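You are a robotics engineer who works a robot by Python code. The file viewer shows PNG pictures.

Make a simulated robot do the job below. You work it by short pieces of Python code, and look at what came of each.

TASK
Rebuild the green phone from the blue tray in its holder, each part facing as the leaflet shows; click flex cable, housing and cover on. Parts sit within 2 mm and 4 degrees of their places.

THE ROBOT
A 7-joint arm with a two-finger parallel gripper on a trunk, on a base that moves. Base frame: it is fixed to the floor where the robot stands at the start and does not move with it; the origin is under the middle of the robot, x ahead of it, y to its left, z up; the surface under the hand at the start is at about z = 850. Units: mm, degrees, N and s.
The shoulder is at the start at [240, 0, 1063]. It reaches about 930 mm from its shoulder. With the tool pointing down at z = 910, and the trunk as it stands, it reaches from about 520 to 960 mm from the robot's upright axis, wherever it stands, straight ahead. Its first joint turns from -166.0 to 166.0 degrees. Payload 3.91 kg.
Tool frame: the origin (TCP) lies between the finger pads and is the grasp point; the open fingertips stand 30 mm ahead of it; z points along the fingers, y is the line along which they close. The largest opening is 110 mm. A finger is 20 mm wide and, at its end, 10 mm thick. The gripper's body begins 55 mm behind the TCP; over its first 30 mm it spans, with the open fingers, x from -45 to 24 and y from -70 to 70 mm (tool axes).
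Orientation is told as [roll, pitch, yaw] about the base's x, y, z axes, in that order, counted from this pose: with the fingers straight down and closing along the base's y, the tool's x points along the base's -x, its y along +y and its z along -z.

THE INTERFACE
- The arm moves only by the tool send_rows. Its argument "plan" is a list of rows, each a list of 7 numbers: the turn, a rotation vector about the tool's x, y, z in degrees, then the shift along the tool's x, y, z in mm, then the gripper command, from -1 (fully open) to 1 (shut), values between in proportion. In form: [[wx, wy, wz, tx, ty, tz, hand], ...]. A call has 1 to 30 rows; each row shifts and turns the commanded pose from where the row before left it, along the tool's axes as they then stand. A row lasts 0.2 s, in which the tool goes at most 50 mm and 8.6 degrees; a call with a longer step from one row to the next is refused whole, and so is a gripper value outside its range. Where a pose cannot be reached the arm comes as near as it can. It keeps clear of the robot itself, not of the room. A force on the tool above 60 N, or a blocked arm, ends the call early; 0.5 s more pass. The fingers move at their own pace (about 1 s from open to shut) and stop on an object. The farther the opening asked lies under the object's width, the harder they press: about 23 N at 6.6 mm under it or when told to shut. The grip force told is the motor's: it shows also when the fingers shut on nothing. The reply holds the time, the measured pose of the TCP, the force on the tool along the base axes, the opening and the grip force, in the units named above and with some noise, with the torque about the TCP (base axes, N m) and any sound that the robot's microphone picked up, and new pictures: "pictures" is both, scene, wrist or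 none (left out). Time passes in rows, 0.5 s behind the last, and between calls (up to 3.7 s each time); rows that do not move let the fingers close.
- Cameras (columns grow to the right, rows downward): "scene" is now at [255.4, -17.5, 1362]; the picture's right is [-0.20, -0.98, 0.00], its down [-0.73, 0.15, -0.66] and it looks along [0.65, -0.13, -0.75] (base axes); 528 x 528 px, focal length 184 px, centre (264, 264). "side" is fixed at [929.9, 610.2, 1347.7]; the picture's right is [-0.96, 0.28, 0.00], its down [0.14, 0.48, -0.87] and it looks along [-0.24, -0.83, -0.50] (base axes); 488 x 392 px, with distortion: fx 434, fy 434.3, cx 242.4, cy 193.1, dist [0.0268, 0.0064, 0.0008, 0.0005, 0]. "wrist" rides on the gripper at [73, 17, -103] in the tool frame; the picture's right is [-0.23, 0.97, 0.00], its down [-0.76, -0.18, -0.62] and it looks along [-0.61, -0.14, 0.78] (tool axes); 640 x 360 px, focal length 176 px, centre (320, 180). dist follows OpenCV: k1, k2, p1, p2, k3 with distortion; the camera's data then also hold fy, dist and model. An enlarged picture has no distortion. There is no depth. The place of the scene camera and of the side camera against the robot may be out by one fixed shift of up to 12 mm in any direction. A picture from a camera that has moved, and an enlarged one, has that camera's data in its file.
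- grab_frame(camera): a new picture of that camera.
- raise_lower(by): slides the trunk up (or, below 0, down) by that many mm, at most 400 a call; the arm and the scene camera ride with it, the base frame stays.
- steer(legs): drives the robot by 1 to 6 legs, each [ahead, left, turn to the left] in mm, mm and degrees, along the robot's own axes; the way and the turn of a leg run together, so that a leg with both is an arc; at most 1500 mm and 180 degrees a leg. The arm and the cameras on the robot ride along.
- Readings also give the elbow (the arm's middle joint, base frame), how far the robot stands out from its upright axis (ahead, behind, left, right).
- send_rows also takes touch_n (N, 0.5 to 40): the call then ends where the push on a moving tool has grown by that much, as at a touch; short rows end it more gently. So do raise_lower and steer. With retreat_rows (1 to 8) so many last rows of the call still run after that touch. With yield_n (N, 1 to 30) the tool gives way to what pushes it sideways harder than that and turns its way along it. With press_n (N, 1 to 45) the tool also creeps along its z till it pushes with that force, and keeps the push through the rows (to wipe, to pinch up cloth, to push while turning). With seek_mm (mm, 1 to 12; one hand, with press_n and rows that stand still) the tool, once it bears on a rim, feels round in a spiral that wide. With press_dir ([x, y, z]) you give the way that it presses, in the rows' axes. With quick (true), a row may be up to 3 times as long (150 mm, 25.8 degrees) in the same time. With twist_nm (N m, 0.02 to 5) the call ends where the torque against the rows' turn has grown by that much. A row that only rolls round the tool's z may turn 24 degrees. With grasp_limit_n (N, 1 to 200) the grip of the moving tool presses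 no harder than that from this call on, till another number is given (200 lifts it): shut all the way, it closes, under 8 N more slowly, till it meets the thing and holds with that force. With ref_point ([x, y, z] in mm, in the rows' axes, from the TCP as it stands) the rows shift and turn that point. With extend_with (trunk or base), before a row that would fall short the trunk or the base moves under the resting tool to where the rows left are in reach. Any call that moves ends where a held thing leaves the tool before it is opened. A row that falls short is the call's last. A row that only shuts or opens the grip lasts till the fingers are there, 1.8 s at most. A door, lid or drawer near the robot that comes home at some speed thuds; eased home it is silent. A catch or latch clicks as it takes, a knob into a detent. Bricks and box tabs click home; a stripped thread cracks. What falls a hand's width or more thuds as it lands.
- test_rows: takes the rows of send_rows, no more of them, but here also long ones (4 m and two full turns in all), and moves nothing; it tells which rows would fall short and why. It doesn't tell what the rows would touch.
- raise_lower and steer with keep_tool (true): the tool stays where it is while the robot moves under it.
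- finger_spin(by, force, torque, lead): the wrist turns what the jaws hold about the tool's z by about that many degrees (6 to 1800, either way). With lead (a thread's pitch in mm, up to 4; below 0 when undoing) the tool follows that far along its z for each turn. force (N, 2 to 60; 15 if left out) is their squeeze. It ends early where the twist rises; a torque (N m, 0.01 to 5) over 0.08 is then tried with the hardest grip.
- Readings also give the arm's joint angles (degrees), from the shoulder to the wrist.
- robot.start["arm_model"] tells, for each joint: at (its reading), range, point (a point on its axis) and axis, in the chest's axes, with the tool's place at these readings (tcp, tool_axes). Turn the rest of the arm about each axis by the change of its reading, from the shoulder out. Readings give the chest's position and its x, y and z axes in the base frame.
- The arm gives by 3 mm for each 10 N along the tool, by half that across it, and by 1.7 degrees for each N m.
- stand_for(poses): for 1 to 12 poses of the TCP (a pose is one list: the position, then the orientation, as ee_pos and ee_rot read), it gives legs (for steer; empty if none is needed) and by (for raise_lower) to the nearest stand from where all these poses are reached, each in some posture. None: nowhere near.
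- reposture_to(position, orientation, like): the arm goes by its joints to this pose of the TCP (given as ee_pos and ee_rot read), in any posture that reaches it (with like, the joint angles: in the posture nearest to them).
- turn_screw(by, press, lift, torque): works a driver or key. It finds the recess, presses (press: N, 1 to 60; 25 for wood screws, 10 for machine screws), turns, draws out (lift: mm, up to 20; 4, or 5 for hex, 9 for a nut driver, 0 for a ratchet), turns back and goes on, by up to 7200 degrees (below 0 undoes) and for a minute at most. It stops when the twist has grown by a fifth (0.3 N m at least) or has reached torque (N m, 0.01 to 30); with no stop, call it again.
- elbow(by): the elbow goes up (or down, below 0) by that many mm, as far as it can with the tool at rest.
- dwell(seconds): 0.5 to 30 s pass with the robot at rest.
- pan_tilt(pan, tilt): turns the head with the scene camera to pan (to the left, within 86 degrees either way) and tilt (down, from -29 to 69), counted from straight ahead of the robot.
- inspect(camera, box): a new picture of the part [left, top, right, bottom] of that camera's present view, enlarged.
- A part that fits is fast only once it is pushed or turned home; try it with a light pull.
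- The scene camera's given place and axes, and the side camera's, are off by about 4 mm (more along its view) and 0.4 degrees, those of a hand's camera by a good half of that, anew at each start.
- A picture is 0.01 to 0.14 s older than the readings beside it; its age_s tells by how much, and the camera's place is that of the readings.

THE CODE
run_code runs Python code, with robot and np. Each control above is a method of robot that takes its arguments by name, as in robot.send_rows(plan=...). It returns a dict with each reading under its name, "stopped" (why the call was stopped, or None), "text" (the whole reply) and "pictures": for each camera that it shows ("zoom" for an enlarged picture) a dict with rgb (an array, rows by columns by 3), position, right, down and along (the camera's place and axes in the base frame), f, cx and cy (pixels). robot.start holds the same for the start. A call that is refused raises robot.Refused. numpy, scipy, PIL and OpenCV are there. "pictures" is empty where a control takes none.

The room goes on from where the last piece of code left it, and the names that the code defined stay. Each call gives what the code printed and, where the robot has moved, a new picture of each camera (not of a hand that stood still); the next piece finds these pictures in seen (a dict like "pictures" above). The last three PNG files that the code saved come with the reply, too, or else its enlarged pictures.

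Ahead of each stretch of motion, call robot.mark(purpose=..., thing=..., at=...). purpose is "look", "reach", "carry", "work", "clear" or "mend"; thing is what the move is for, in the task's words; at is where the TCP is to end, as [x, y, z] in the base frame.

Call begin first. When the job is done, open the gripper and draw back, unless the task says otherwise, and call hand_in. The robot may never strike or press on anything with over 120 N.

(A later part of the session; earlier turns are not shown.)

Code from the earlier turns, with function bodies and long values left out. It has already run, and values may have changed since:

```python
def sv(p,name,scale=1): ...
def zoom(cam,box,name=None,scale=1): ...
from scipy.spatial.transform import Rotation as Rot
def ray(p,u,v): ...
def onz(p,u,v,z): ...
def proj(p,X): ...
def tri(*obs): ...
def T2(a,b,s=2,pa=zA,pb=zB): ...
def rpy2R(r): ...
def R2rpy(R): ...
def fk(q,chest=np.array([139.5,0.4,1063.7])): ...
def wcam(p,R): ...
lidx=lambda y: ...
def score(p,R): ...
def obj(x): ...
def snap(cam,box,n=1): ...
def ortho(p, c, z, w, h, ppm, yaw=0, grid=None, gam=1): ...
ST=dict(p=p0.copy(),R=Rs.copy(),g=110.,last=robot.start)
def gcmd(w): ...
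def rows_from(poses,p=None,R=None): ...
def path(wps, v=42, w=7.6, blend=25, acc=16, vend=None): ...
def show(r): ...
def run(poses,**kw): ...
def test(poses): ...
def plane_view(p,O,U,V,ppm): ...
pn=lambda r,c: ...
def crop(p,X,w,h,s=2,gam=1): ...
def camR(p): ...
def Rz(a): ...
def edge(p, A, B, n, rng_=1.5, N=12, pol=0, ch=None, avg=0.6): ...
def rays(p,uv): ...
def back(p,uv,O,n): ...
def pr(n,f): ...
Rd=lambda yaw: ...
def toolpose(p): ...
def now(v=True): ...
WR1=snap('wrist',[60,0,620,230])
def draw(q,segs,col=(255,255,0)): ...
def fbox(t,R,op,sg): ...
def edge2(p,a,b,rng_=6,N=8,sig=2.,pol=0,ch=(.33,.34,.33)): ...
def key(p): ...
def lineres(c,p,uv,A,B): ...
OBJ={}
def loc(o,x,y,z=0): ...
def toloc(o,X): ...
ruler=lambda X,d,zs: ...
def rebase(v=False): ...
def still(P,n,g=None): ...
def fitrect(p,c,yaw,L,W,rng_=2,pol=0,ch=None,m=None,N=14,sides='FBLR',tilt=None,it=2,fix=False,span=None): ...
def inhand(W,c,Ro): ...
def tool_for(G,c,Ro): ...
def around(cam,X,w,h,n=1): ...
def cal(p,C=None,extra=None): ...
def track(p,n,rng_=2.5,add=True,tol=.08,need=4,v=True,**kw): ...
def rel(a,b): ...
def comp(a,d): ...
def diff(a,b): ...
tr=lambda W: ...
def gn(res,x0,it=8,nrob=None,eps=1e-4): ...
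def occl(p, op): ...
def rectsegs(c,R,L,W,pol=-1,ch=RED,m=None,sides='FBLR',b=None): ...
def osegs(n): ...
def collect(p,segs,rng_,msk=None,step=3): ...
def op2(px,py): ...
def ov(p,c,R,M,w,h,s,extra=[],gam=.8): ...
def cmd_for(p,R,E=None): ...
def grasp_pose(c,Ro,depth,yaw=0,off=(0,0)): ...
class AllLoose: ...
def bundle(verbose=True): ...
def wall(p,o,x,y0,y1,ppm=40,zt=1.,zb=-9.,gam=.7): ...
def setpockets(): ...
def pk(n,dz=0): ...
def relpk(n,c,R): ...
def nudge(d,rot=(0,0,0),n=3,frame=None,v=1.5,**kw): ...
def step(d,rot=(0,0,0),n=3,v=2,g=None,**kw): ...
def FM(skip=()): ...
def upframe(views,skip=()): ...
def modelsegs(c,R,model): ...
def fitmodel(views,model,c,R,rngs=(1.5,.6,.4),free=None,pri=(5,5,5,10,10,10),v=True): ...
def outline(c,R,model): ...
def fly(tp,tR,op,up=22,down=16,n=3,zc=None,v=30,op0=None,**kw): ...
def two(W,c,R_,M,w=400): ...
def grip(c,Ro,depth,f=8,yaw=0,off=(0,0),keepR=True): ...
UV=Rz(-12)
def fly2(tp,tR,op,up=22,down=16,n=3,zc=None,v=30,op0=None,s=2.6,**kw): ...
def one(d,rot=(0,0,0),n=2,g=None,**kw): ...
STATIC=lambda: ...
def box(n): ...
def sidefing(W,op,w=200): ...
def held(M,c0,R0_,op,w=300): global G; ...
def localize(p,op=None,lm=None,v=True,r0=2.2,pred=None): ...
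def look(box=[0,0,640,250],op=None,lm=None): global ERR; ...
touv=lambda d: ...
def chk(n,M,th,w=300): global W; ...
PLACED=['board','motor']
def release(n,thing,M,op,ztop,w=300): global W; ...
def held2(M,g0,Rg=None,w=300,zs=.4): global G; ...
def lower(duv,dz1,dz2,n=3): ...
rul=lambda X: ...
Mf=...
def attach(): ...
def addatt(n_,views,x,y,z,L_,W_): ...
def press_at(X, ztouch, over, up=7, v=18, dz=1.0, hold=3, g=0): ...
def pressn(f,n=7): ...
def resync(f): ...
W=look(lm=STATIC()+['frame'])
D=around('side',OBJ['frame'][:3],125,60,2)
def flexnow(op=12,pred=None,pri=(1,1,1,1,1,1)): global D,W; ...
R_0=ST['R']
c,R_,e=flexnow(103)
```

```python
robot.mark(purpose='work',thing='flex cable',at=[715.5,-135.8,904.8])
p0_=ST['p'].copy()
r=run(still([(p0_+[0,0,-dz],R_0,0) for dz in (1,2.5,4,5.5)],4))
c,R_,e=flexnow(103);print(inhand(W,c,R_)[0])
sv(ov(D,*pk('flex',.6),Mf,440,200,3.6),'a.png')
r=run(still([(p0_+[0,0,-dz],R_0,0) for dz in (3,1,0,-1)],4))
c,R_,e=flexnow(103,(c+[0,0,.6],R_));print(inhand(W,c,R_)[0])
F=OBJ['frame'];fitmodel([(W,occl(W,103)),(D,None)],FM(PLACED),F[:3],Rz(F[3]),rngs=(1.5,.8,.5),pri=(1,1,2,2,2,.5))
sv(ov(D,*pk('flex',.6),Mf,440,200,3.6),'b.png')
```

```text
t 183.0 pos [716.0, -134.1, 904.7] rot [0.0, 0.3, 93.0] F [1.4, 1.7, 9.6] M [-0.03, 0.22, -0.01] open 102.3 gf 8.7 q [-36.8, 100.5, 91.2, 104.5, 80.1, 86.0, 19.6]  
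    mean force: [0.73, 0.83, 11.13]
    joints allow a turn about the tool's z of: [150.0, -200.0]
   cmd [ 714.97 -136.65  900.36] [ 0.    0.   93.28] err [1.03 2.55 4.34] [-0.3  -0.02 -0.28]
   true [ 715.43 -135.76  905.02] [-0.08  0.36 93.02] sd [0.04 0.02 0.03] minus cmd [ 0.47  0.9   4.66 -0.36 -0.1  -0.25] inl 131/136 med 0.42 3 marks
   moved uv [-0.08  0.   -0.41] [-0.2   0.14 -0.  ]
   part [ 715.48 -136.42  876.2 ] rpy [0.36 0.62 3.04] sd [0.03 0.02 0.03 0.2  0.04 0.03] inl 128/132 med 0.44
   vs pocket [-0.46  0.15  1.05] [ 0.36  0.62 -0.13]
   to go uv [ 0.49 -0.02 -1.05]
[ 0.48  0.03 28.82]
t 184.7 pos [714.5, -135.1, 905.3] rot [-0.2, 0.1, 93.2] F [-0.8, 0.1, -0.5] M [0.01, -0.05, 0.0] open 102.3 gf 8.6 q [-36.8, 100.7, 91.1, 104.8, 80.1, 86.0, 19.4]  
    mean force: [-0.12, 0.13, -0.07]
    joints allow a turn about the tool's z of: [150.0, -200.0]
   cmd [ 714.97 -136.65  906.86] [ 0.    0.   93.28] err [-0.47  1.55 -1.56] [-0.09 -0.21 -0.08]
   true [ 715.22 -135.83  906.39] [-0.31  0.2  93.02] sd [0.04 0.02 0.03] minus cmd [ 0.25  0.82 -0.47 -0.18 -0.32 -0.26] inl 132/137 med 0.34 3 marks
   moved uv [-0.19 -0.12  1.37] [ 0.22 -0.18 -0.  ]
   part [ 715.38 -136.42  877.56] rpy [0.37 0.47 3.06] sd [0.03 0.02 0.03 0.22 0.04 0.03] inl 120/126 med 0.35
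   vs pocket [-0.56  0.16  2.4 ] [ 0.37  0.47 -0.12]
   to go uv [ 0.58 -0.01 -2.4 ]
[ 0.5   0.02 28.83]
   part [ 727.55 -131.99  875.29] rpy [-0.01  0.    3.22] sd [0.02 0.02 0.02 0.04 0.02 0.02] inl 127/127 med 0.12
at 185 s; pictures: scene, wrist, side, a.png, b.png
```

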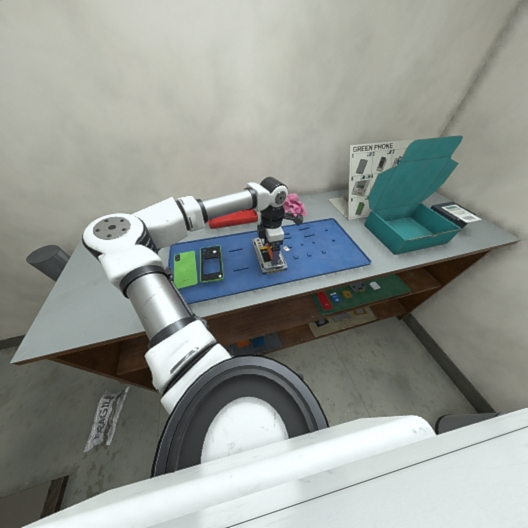

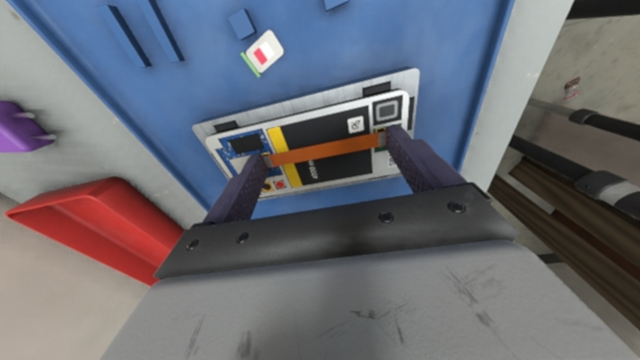

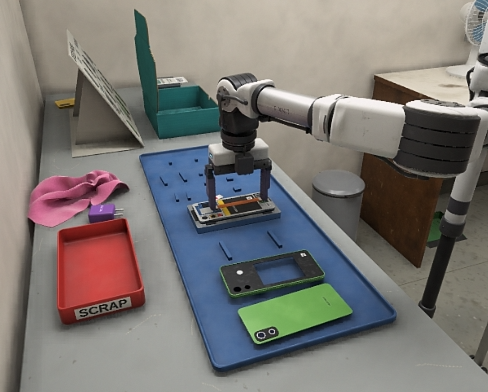

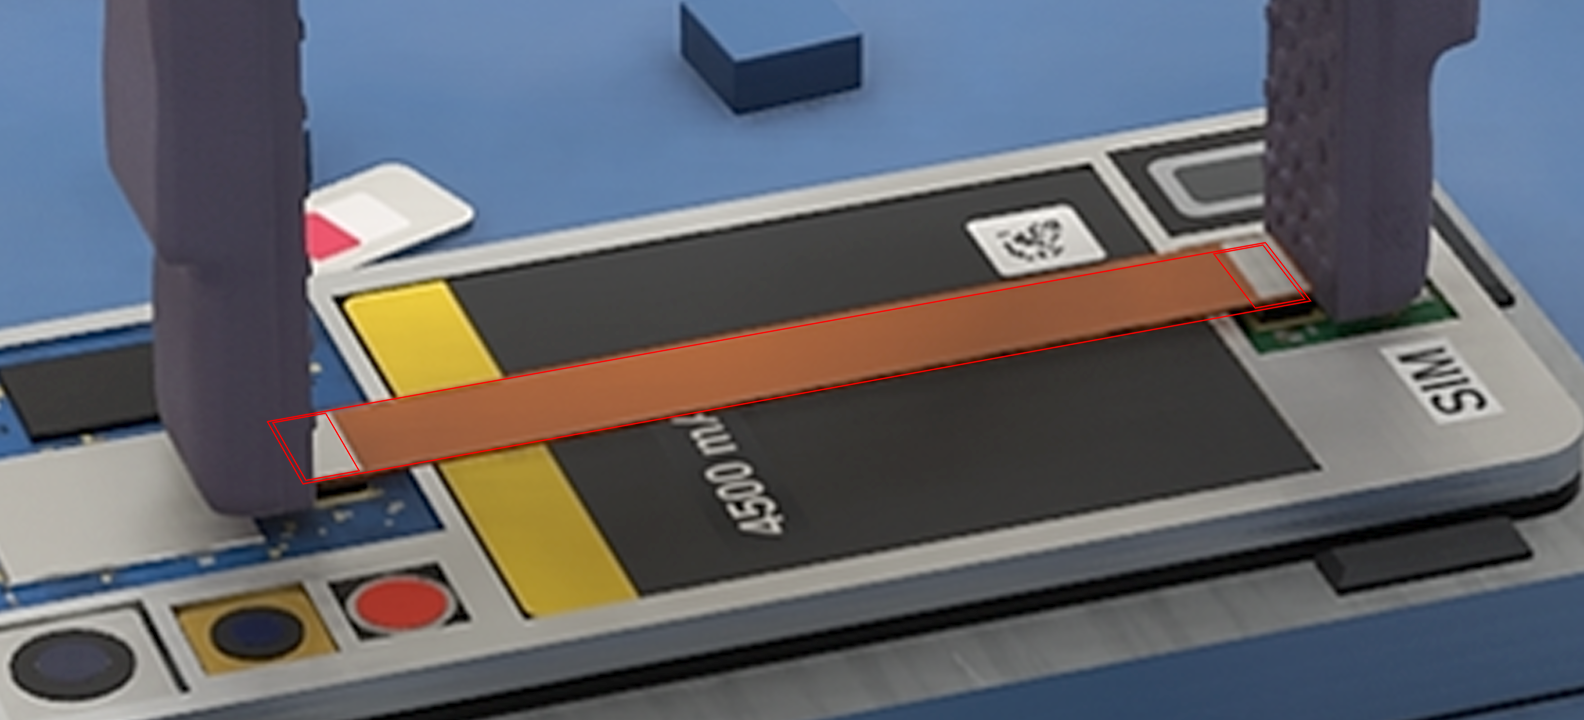

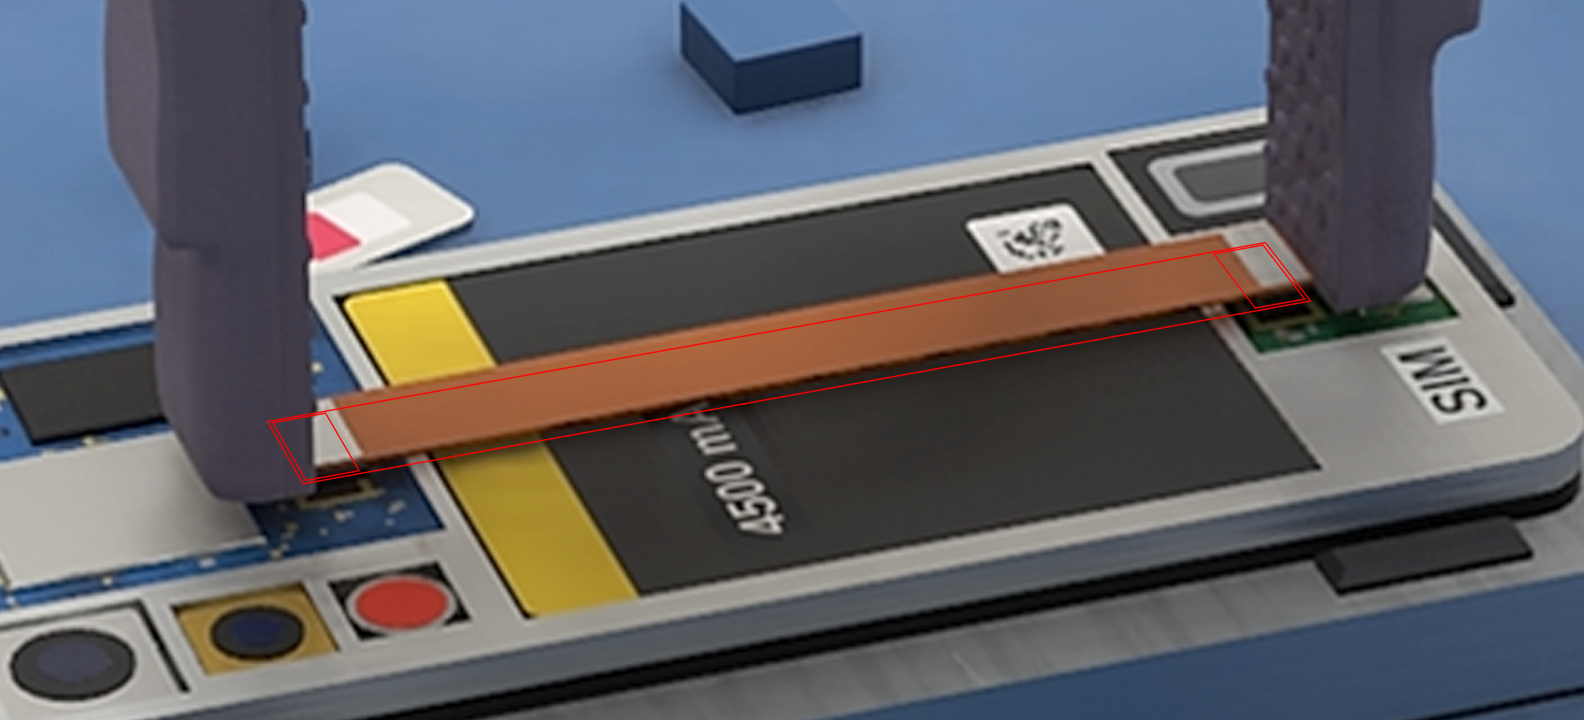

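```python
robot.mark(purpose='work',thing='flex cable',at=[715.5,-135.8,904.9])
r=run(still([(p0_+[0,0,-dz],R_0,0) for dz in (0,1,3,6,9,11)],4),grasp_limit_n=14)
c,R_,e=flexnow(103,(pk('flex',1.3)[0]+[-.4,.1,0],Rz(3.05)));print(inhand(W,c,R_)[0])
sv(ov(D,*pk('flex',1.8),Mf,440,200,3.6),'a.png')
```

```text
t 186.8 pos [714.7, -135.5, 903.7] rot [0.0, 0.2, 93.0] F [1.6, 1.6, 23.3] M [-0.1, 0.3, -0.05] open 102.5 gf 14.1 q [-36.6, 100.4, 91.4, 104.3, 80.1, 86.0, 19.7]  
    mean force: [0.92, 1.33, 23.45]
    joints allow a turn about the tool's z of: [150.0, -200.0]
    heard: snap
   cmd [ 714.97 -136.65  894.86] [ 0.    0.   93.28] err [-0.27  1.15  8.84] [-0.2  -0.01 -0.28]
   true [ 715.19 -135.87  904.78] [-0.03  0.29 92.99] sd [0.04 0.02 0.03] minus cmd [ 0.22  0.78  9.92 -0.29 -0.04 -0.28] inl 130/135 med 0.51 3 marks
   moved uv [-0.02 -0.04 -1.61] [-0.16  0.25 -0.03]
   part [ 715.27 -136.46  876.19] rpy [0.39 0.76 3.04] sd [0.03 0.02 0.03 0.19 0.04 0.03] inl 127/128 med 0.39
   vs pocket [-0.67  0.12  1.03] [ 0.39  0.76 -0.14]
   to go uv [ 0.68  0.06 -1.03]
[ 0.45 -0.04 28.6 ]
at 187 s; pictures: scene, wrist, side, a.png
```

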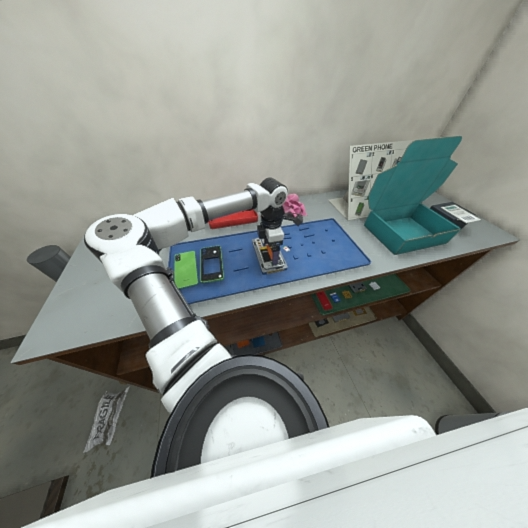

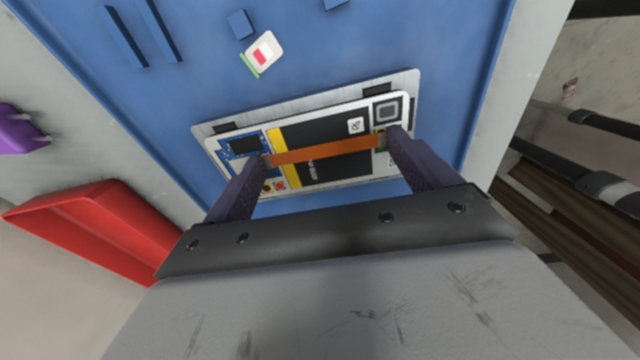

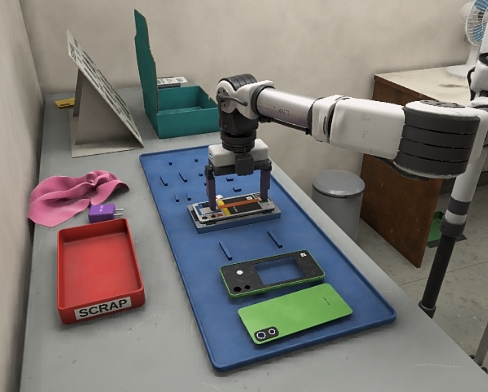

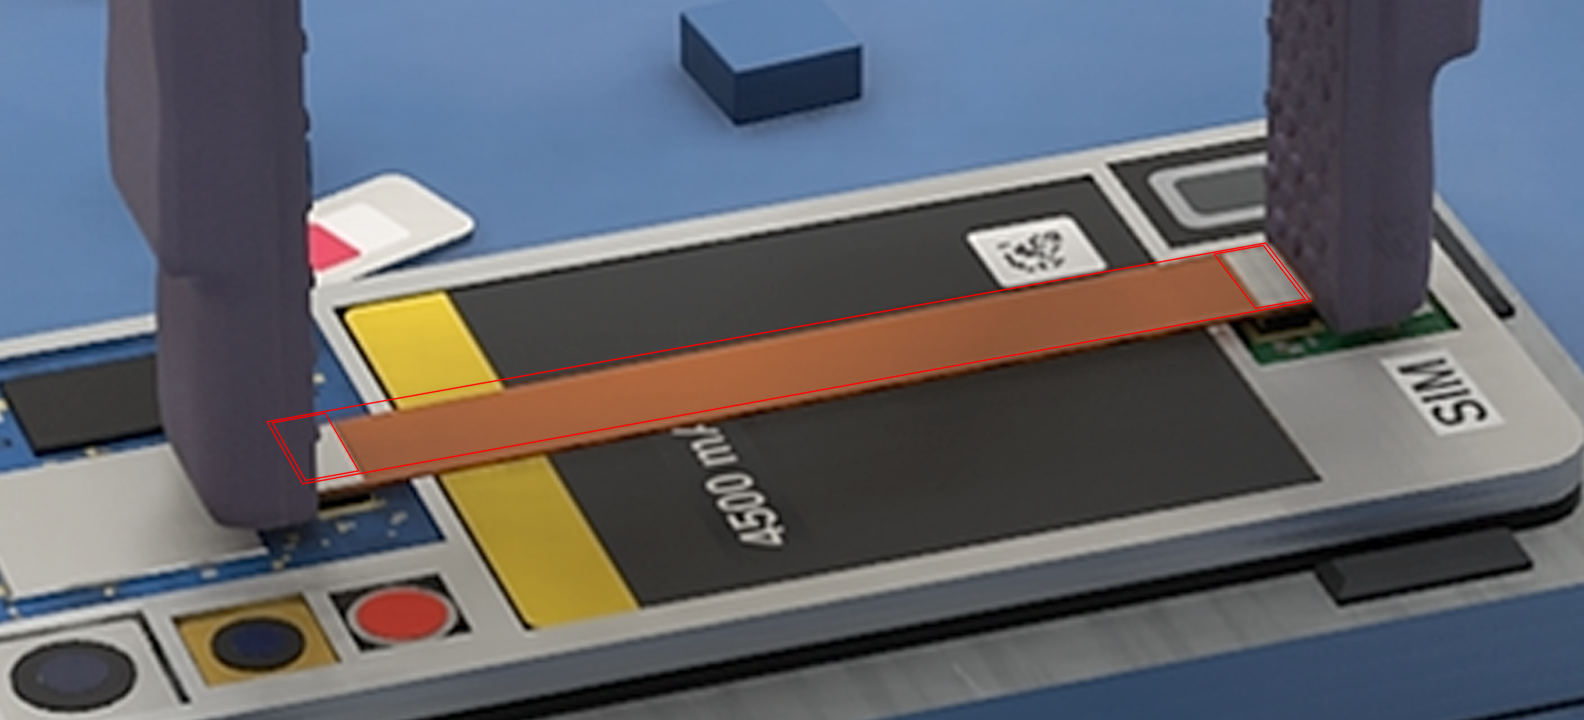

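```python
r=run(still([(p0_+[0,0,-dz],R_0,0) for dz in (7,3,1,-.3)],4))
c,R_,e=flexnow(103,(c+[0,0,.6],R_));print(inhand(W,c,R_)[0])
F=OBJ['frame'];fitmodel([(W,occl(W,103)),(D,None)],FM(PLACED),F[:3],Rz(F[3]),rngs=(1.5,.8,.5),pri=(1,1,2,2,2,.5))
sv(ov(D,*pk('flex',1.8),Mf,440,200,3.6),'b.png')
```

```text
t 188.5 pos [715.9, -135.7, 905.0] rot [-0.2, -0.1, 93.1] F [0.0, -1.4, 0.5] M [0.01, -0.01, -0.01] open 102.5 gf 13.8 q [-36.6, 100.8, 91.3, 104.6, 80.1, 86.1, 19.4]  
    mean force: [-0.04, -0.14, 0.16]
    joints allow a turn about the tool's z of: [150.0, -200.0]
   cmd [ 714.97 -136.65  906.16] [ 0.    0.   93.28] err [ 0.93  0.95 -1.16] [ 0.11 -0.19 -0.18]
   true [ 715.47 -136.01  905.46] [-0.23 -0.07 93.  ] sd [0.04 0.02 0.03] minus cmd [ 0.5   0.64 -0.7   0.08 -0.23 -0.27] inl 132/137 med 0.39 3 marks
   moved uv [ 0.3  -0.08  0.68] [ 0.4  -0.1   0.01]
   part [ 715.6  -136.42  876.77] rpy [0.57 0.65 3.06] sd [0.03 0.02 0.03 0.22 0.04 0.03] inl 122/123 med 0.41
   vs pocket [-0.34  0.14  1.62] [ 0.57  0.65 -0.12]
   to go uv [ 0.37 -0.05 -1.62]
[ 0.45  0.01 28.69]
   part [ 727.45 -132.    875.3 ] rpy [ 0.   -0.    3.22] sd [0.02 0.02 0.02 0.04 0.02 0.02] inl 127/127 med 0.11
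at 189 s; pictures: scene, wrist, side, b.png
```

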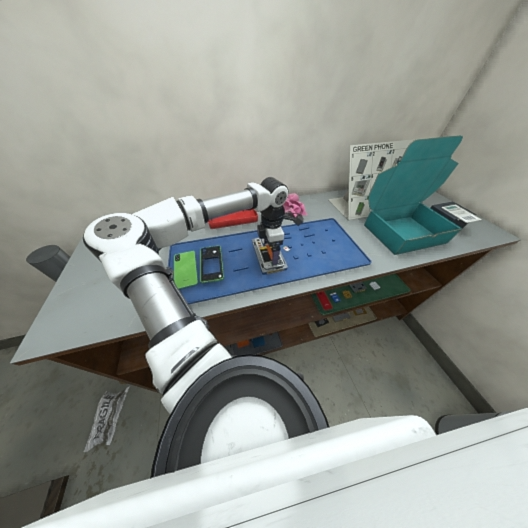

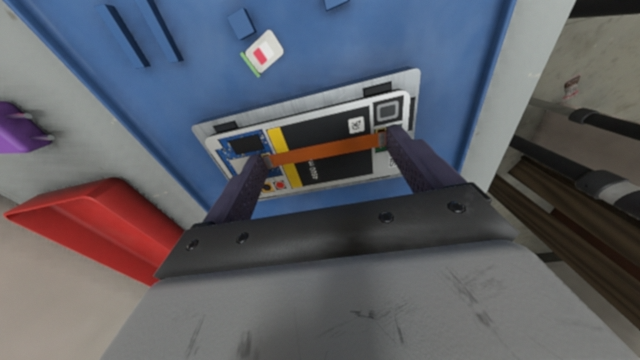

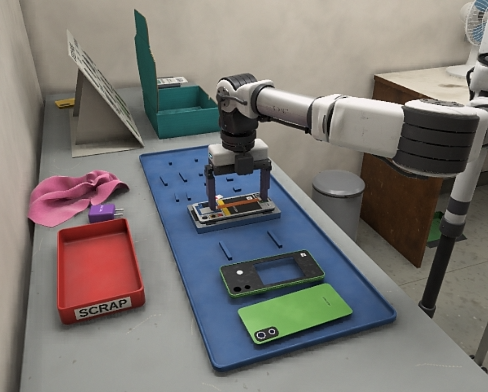

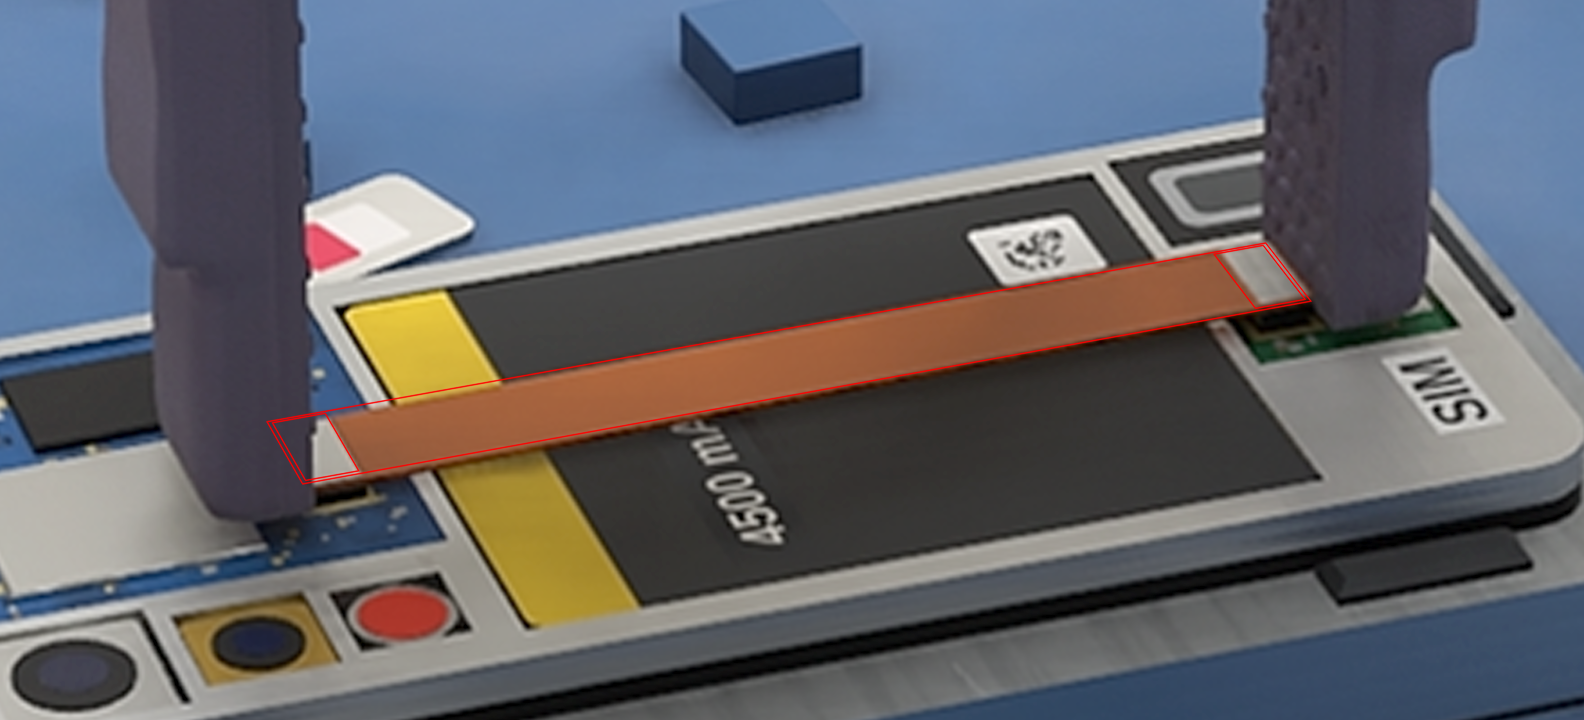

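```python
Dprev=D;Wprev=W
r=one([0,0,1.5],n=5)
c,R_,e=flexnow(103,(c+[0,0,1],R_));print(inhand(W,c,R_)[0])
F=OBJ['frame'];fitmodel([(W,occl(W,103)),(D,None)],FM(PLACED),F[:3],Rz(F[3]),rngs=(1.5,.8,.5),pri=(1,1,2,2,2,.5))
X=pk('flex',1.8)[0]+[10,0,0]
sv(np.vstack([crop(d_,X,540,230,3,.7)['rgb'] for d_ in (Dprev,D)]),'b.png')
```

```text
t 189.8 pos [716.0, -136.5, 905.0] rot [-0.2, -0.1, 93.1] F [-0.5, 0.4, 0.4] M [0.01, 0.03, -0.01] open 102.5 gf 13.6 q [-36.6, 100.9, 91.2, 104.6, 80.0, 86.2, 19.4]  
    mean force: [0.0, -0.2, -0.36]
    joints allow a turn about the tool's z of: [150.0, -200.0]
   cmd [ 714.97 -136.65  907.66] [ 0.    0.   93.28] err [ 1.03  0.15 -2.66] [ 0.11 -0.19 -0.18]
   true [ 715.51 -136.    906.51] [-0.22 -0.09 93.02] sd [0.04 0.02 0.03] minus cmd [ 0.54  0.66 -1.15  0.1  -0.21 -0.26] inl 130/135 med 0.35 3 marks
   moved uv [0.03 0.02 1.05] [0.01 0.02 0.01]
   part [ 715.63 -136.4   877.8 ] rpy [0.72 0.7  3.08] sd [0.03 0.02 0.03 0.22 0.04 0.03] inl 120/124 med 0.43
   vs pocket [-0.31  0.16  2.65] [ 0.72  0.7  -0.09]
   to go uv [ 0.34 -0.08 -2.65]
[ 0.45  0.01 28.71]
   part [ 727.44 -132.    875.3 ] rpy [ 0.01 -0.    3.22] sd [0.02 0.02 0.02 0.04 0.02 0.02] inl 126/126 med 0.12
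at 190 s; pictures: scene, wrist, side, b.png
```

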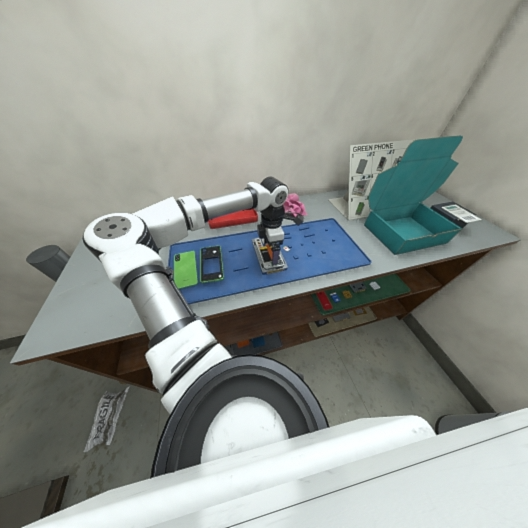

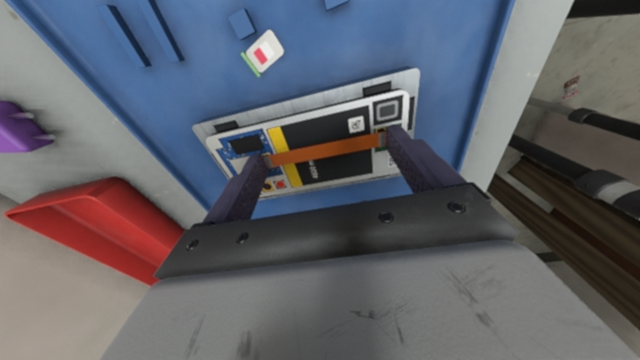

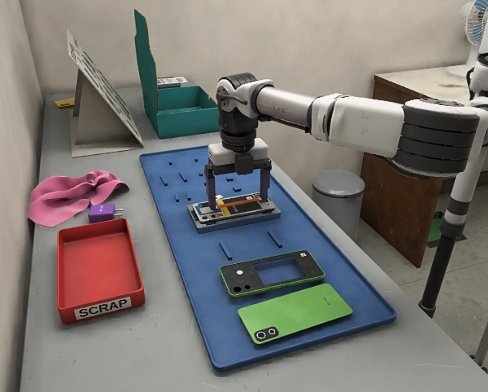

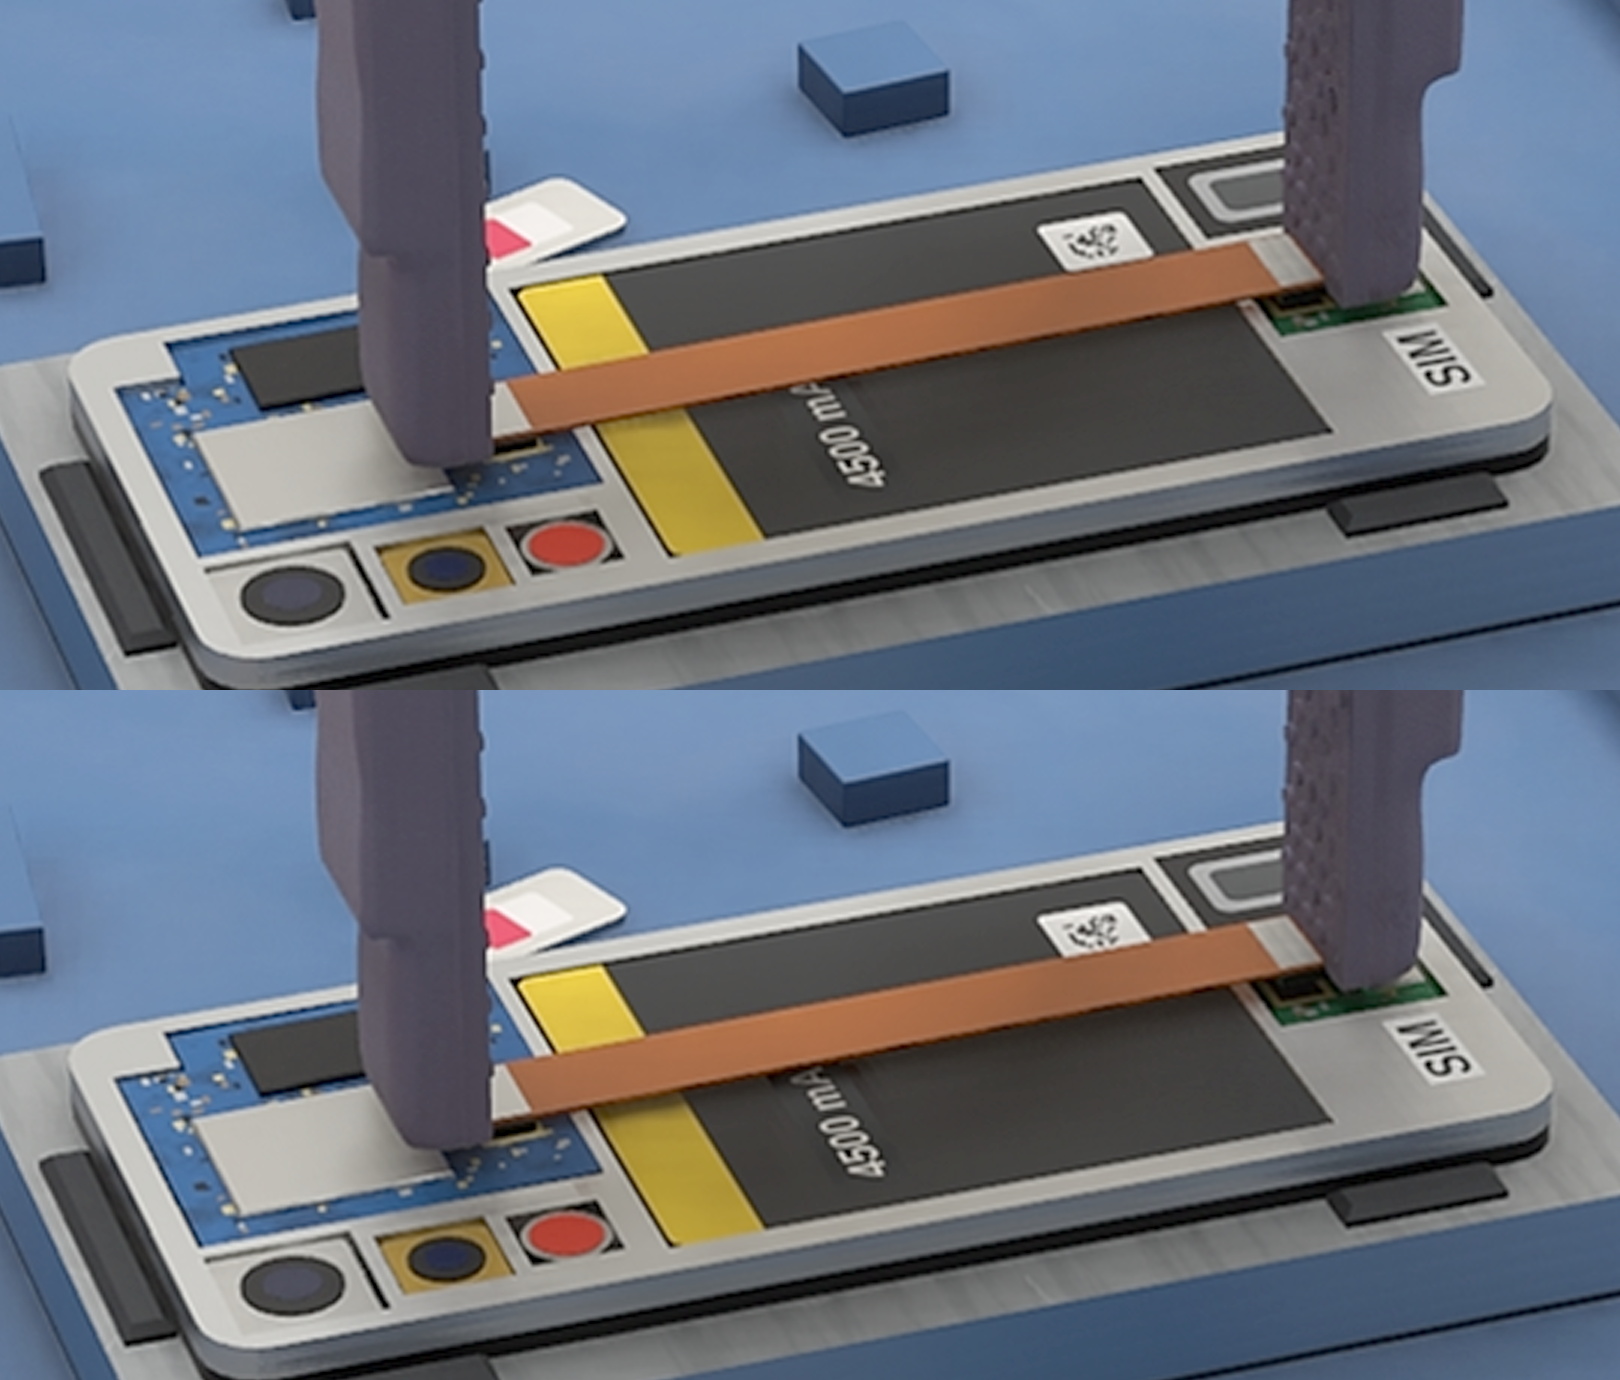

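```python
Msh=[dict(x=0,y=0,z=0,L=24.92,W=21.57)]
def shield(vw):
    F=OBJ['frame'];c_,R2,_=fitmodel(vw,Msh,loc(F,57.97,-1.62,-.4),Rz(F[3]),rngs=(1.2,.6,.4),pri=(1,1,1,2,2,1),v=False)
    print('   shield',toloc(F,c_),Rot.from_matrix(Rz(F[3]).T@R2).as_euler('xyz',degrees=True))
upframe([(W,occl(W,103)),(D,None)],skip=PLACED)
shield([(W,occl(W,103)),(D,None)]);shield([(Wprev,occl(Wprev,103)),(Dprev,None)])
robot.mark(purpose='clear',thing='flex cable',at=[715.5,-136,908])
p1_=ST['p']+[0,0,-1.3]
r=run([(p1_,R_0,0),(p1_,R_0,0),(p1_,R_0,108),(p1_,R_0,108)])
c,R_,e=flexnow(108,(c+[0,0,-1.5],R_));print(inhand(W,c,R_)[0]);shield([(W,occl(W,108)),(D,None)])
sv(ov(D,*pk('flex',.6),Mf,540,230,3),'b.png')
sv(np.hstack([crop(W,c+R_@[s*49,0,0],200,160,4,.7)['rgb'] for s in (1,-1)]),'a.png')
```

```text
frame moved [-0.3  -0.02  0.  ] 0.04 in holder [ 0.04 -0.35  6.93] -0.03
   shield [57.91 -1.76  0.66] [0.54 0.01 0.09]
   shield [57.85 -1.89 -0.3 ] [-0.42 -0.73  0.34]
t 190.9 pos [715.3, -135.7, 905.4] rot [-0.2, -0.1, 93.1] F [0.3, 0.2, 0.8] M [-0.01, -0.02, 0.01] open 108.4 gf 0.1 q [-36.6, 100.8, 91.3, 104.6, 80.1, 86.1, 19.4]  
    mean force: [0.2, 0.0, 0.03]
    joints allow a turn about the tool's z of: [150.0, -200.0]
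   cmd [ 714.97 -136.65  906.36] [ 0.    0.   93.28] err [ 0.33  0.95 -0.96] [ 0.11 -0.19 -0.18]
   true [ 715.56 -135.95  905.5 ] [-0.19 -0.11 93.05] sd [0.04 0.02 0.03] minus cmd [ 0.6   0.7  -0.86  0.12 -0.19 -0.23] inl 134/134 med 0.23 3 marks
   moved uv [ 0.04  0.06 -1.01] [0.02 0.03 0.03]
   part [ 715.56 -136.36  875.88] rpy [ 0.18 -0.    3.08] sd [0.02 0.02 0.02 0.18 0.04 0.03] inl 158/162 med 0.37
   vs pocket [-0.09  0.22  0.72] [ 0.18 -0.   -0.13]
   to go uv [ 0.14 -0.19 -0.72]
[ 0.47  0.13 29.62]
   shield [57.82 -1.71 -0.52] [-0.86 -0.98  0.38]
at 191 s; pictures: scene, wrist, side, b.png, a.png
```

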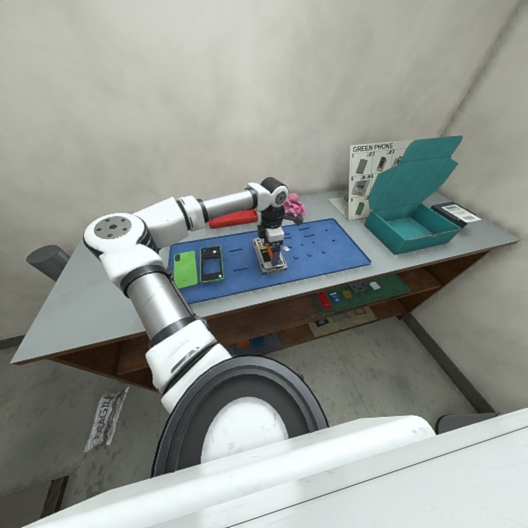

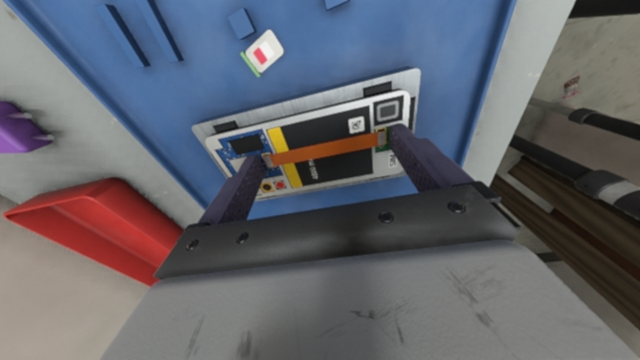

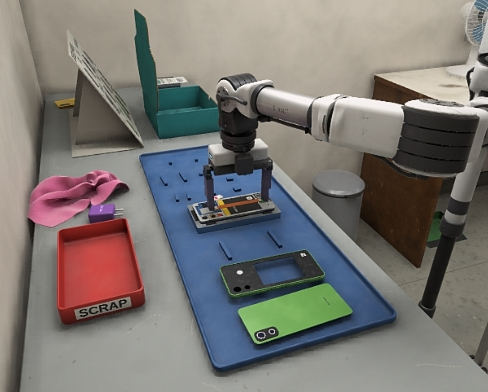

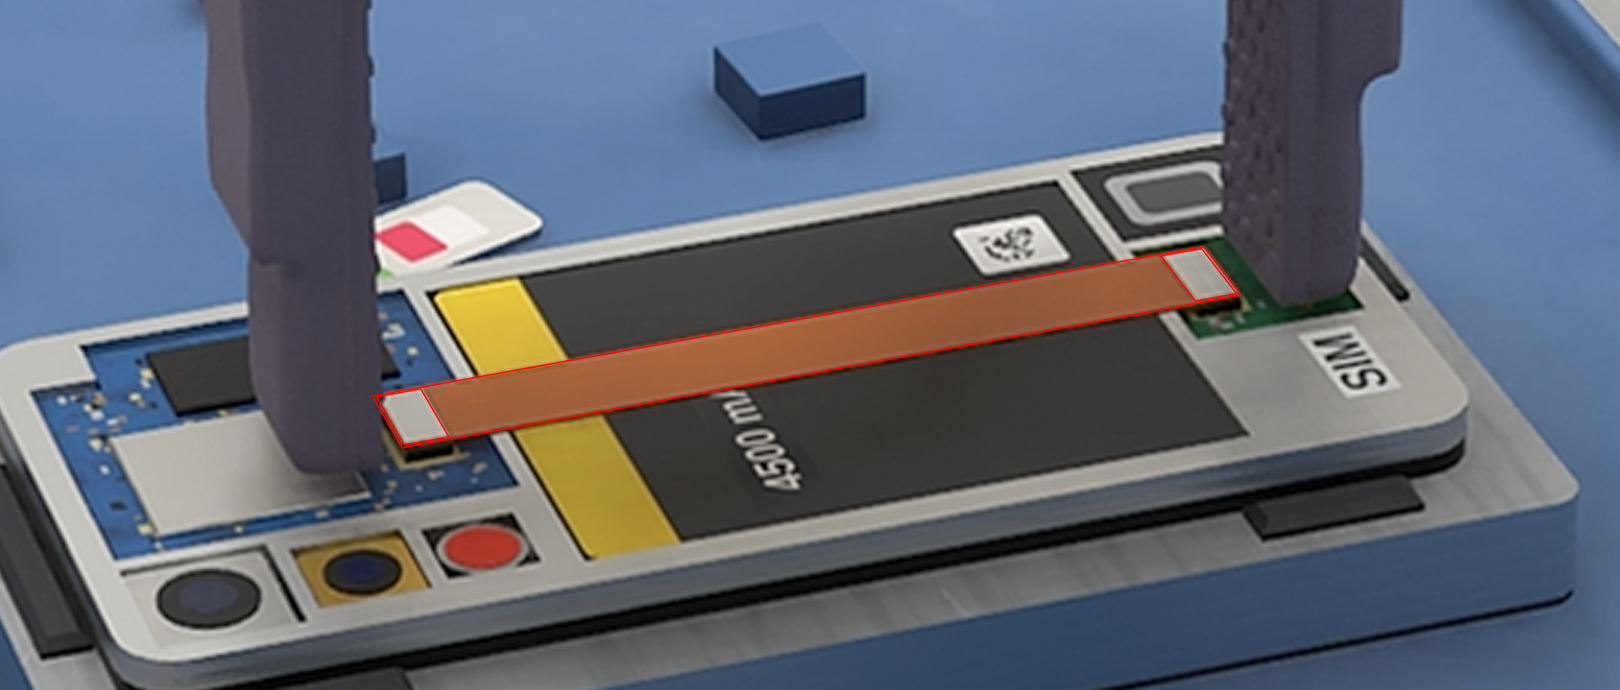

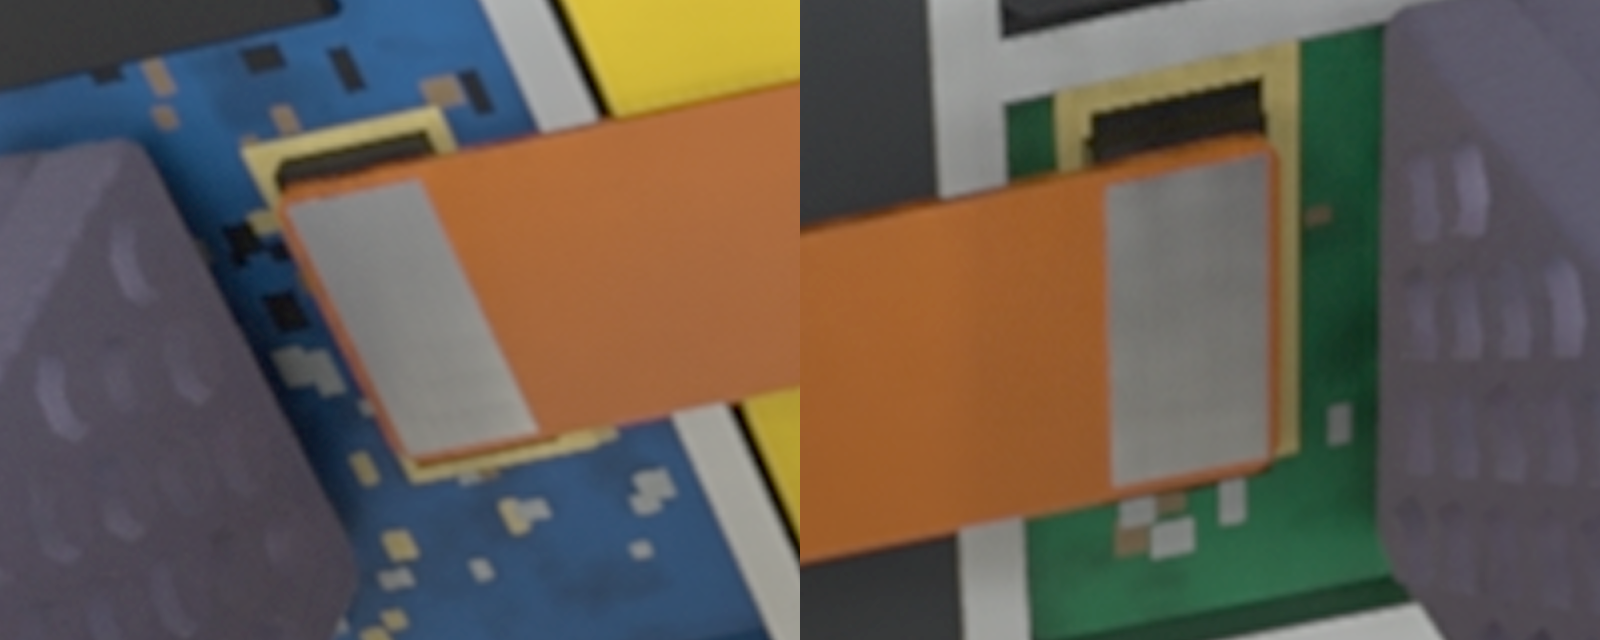

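```python
DH=around('side',np.array([718,120,865]),190,130,2)
Wh=cal(WR1);print(Wh.get('t'),Wh['position'])
sv(ortho(Wh,np.array([718,110,0]),868.4,170,200,5,0,10,.6),'a.png')
sv(crop(DH,np.array([718,82,865]),720,330,2.2,.6)['rgb'],'b.png')
```

```text
[728.44 -12.52 938.28] [ 655.39   -4.46 1039.08]
at 191 s; pictures: a.png, b.png
```

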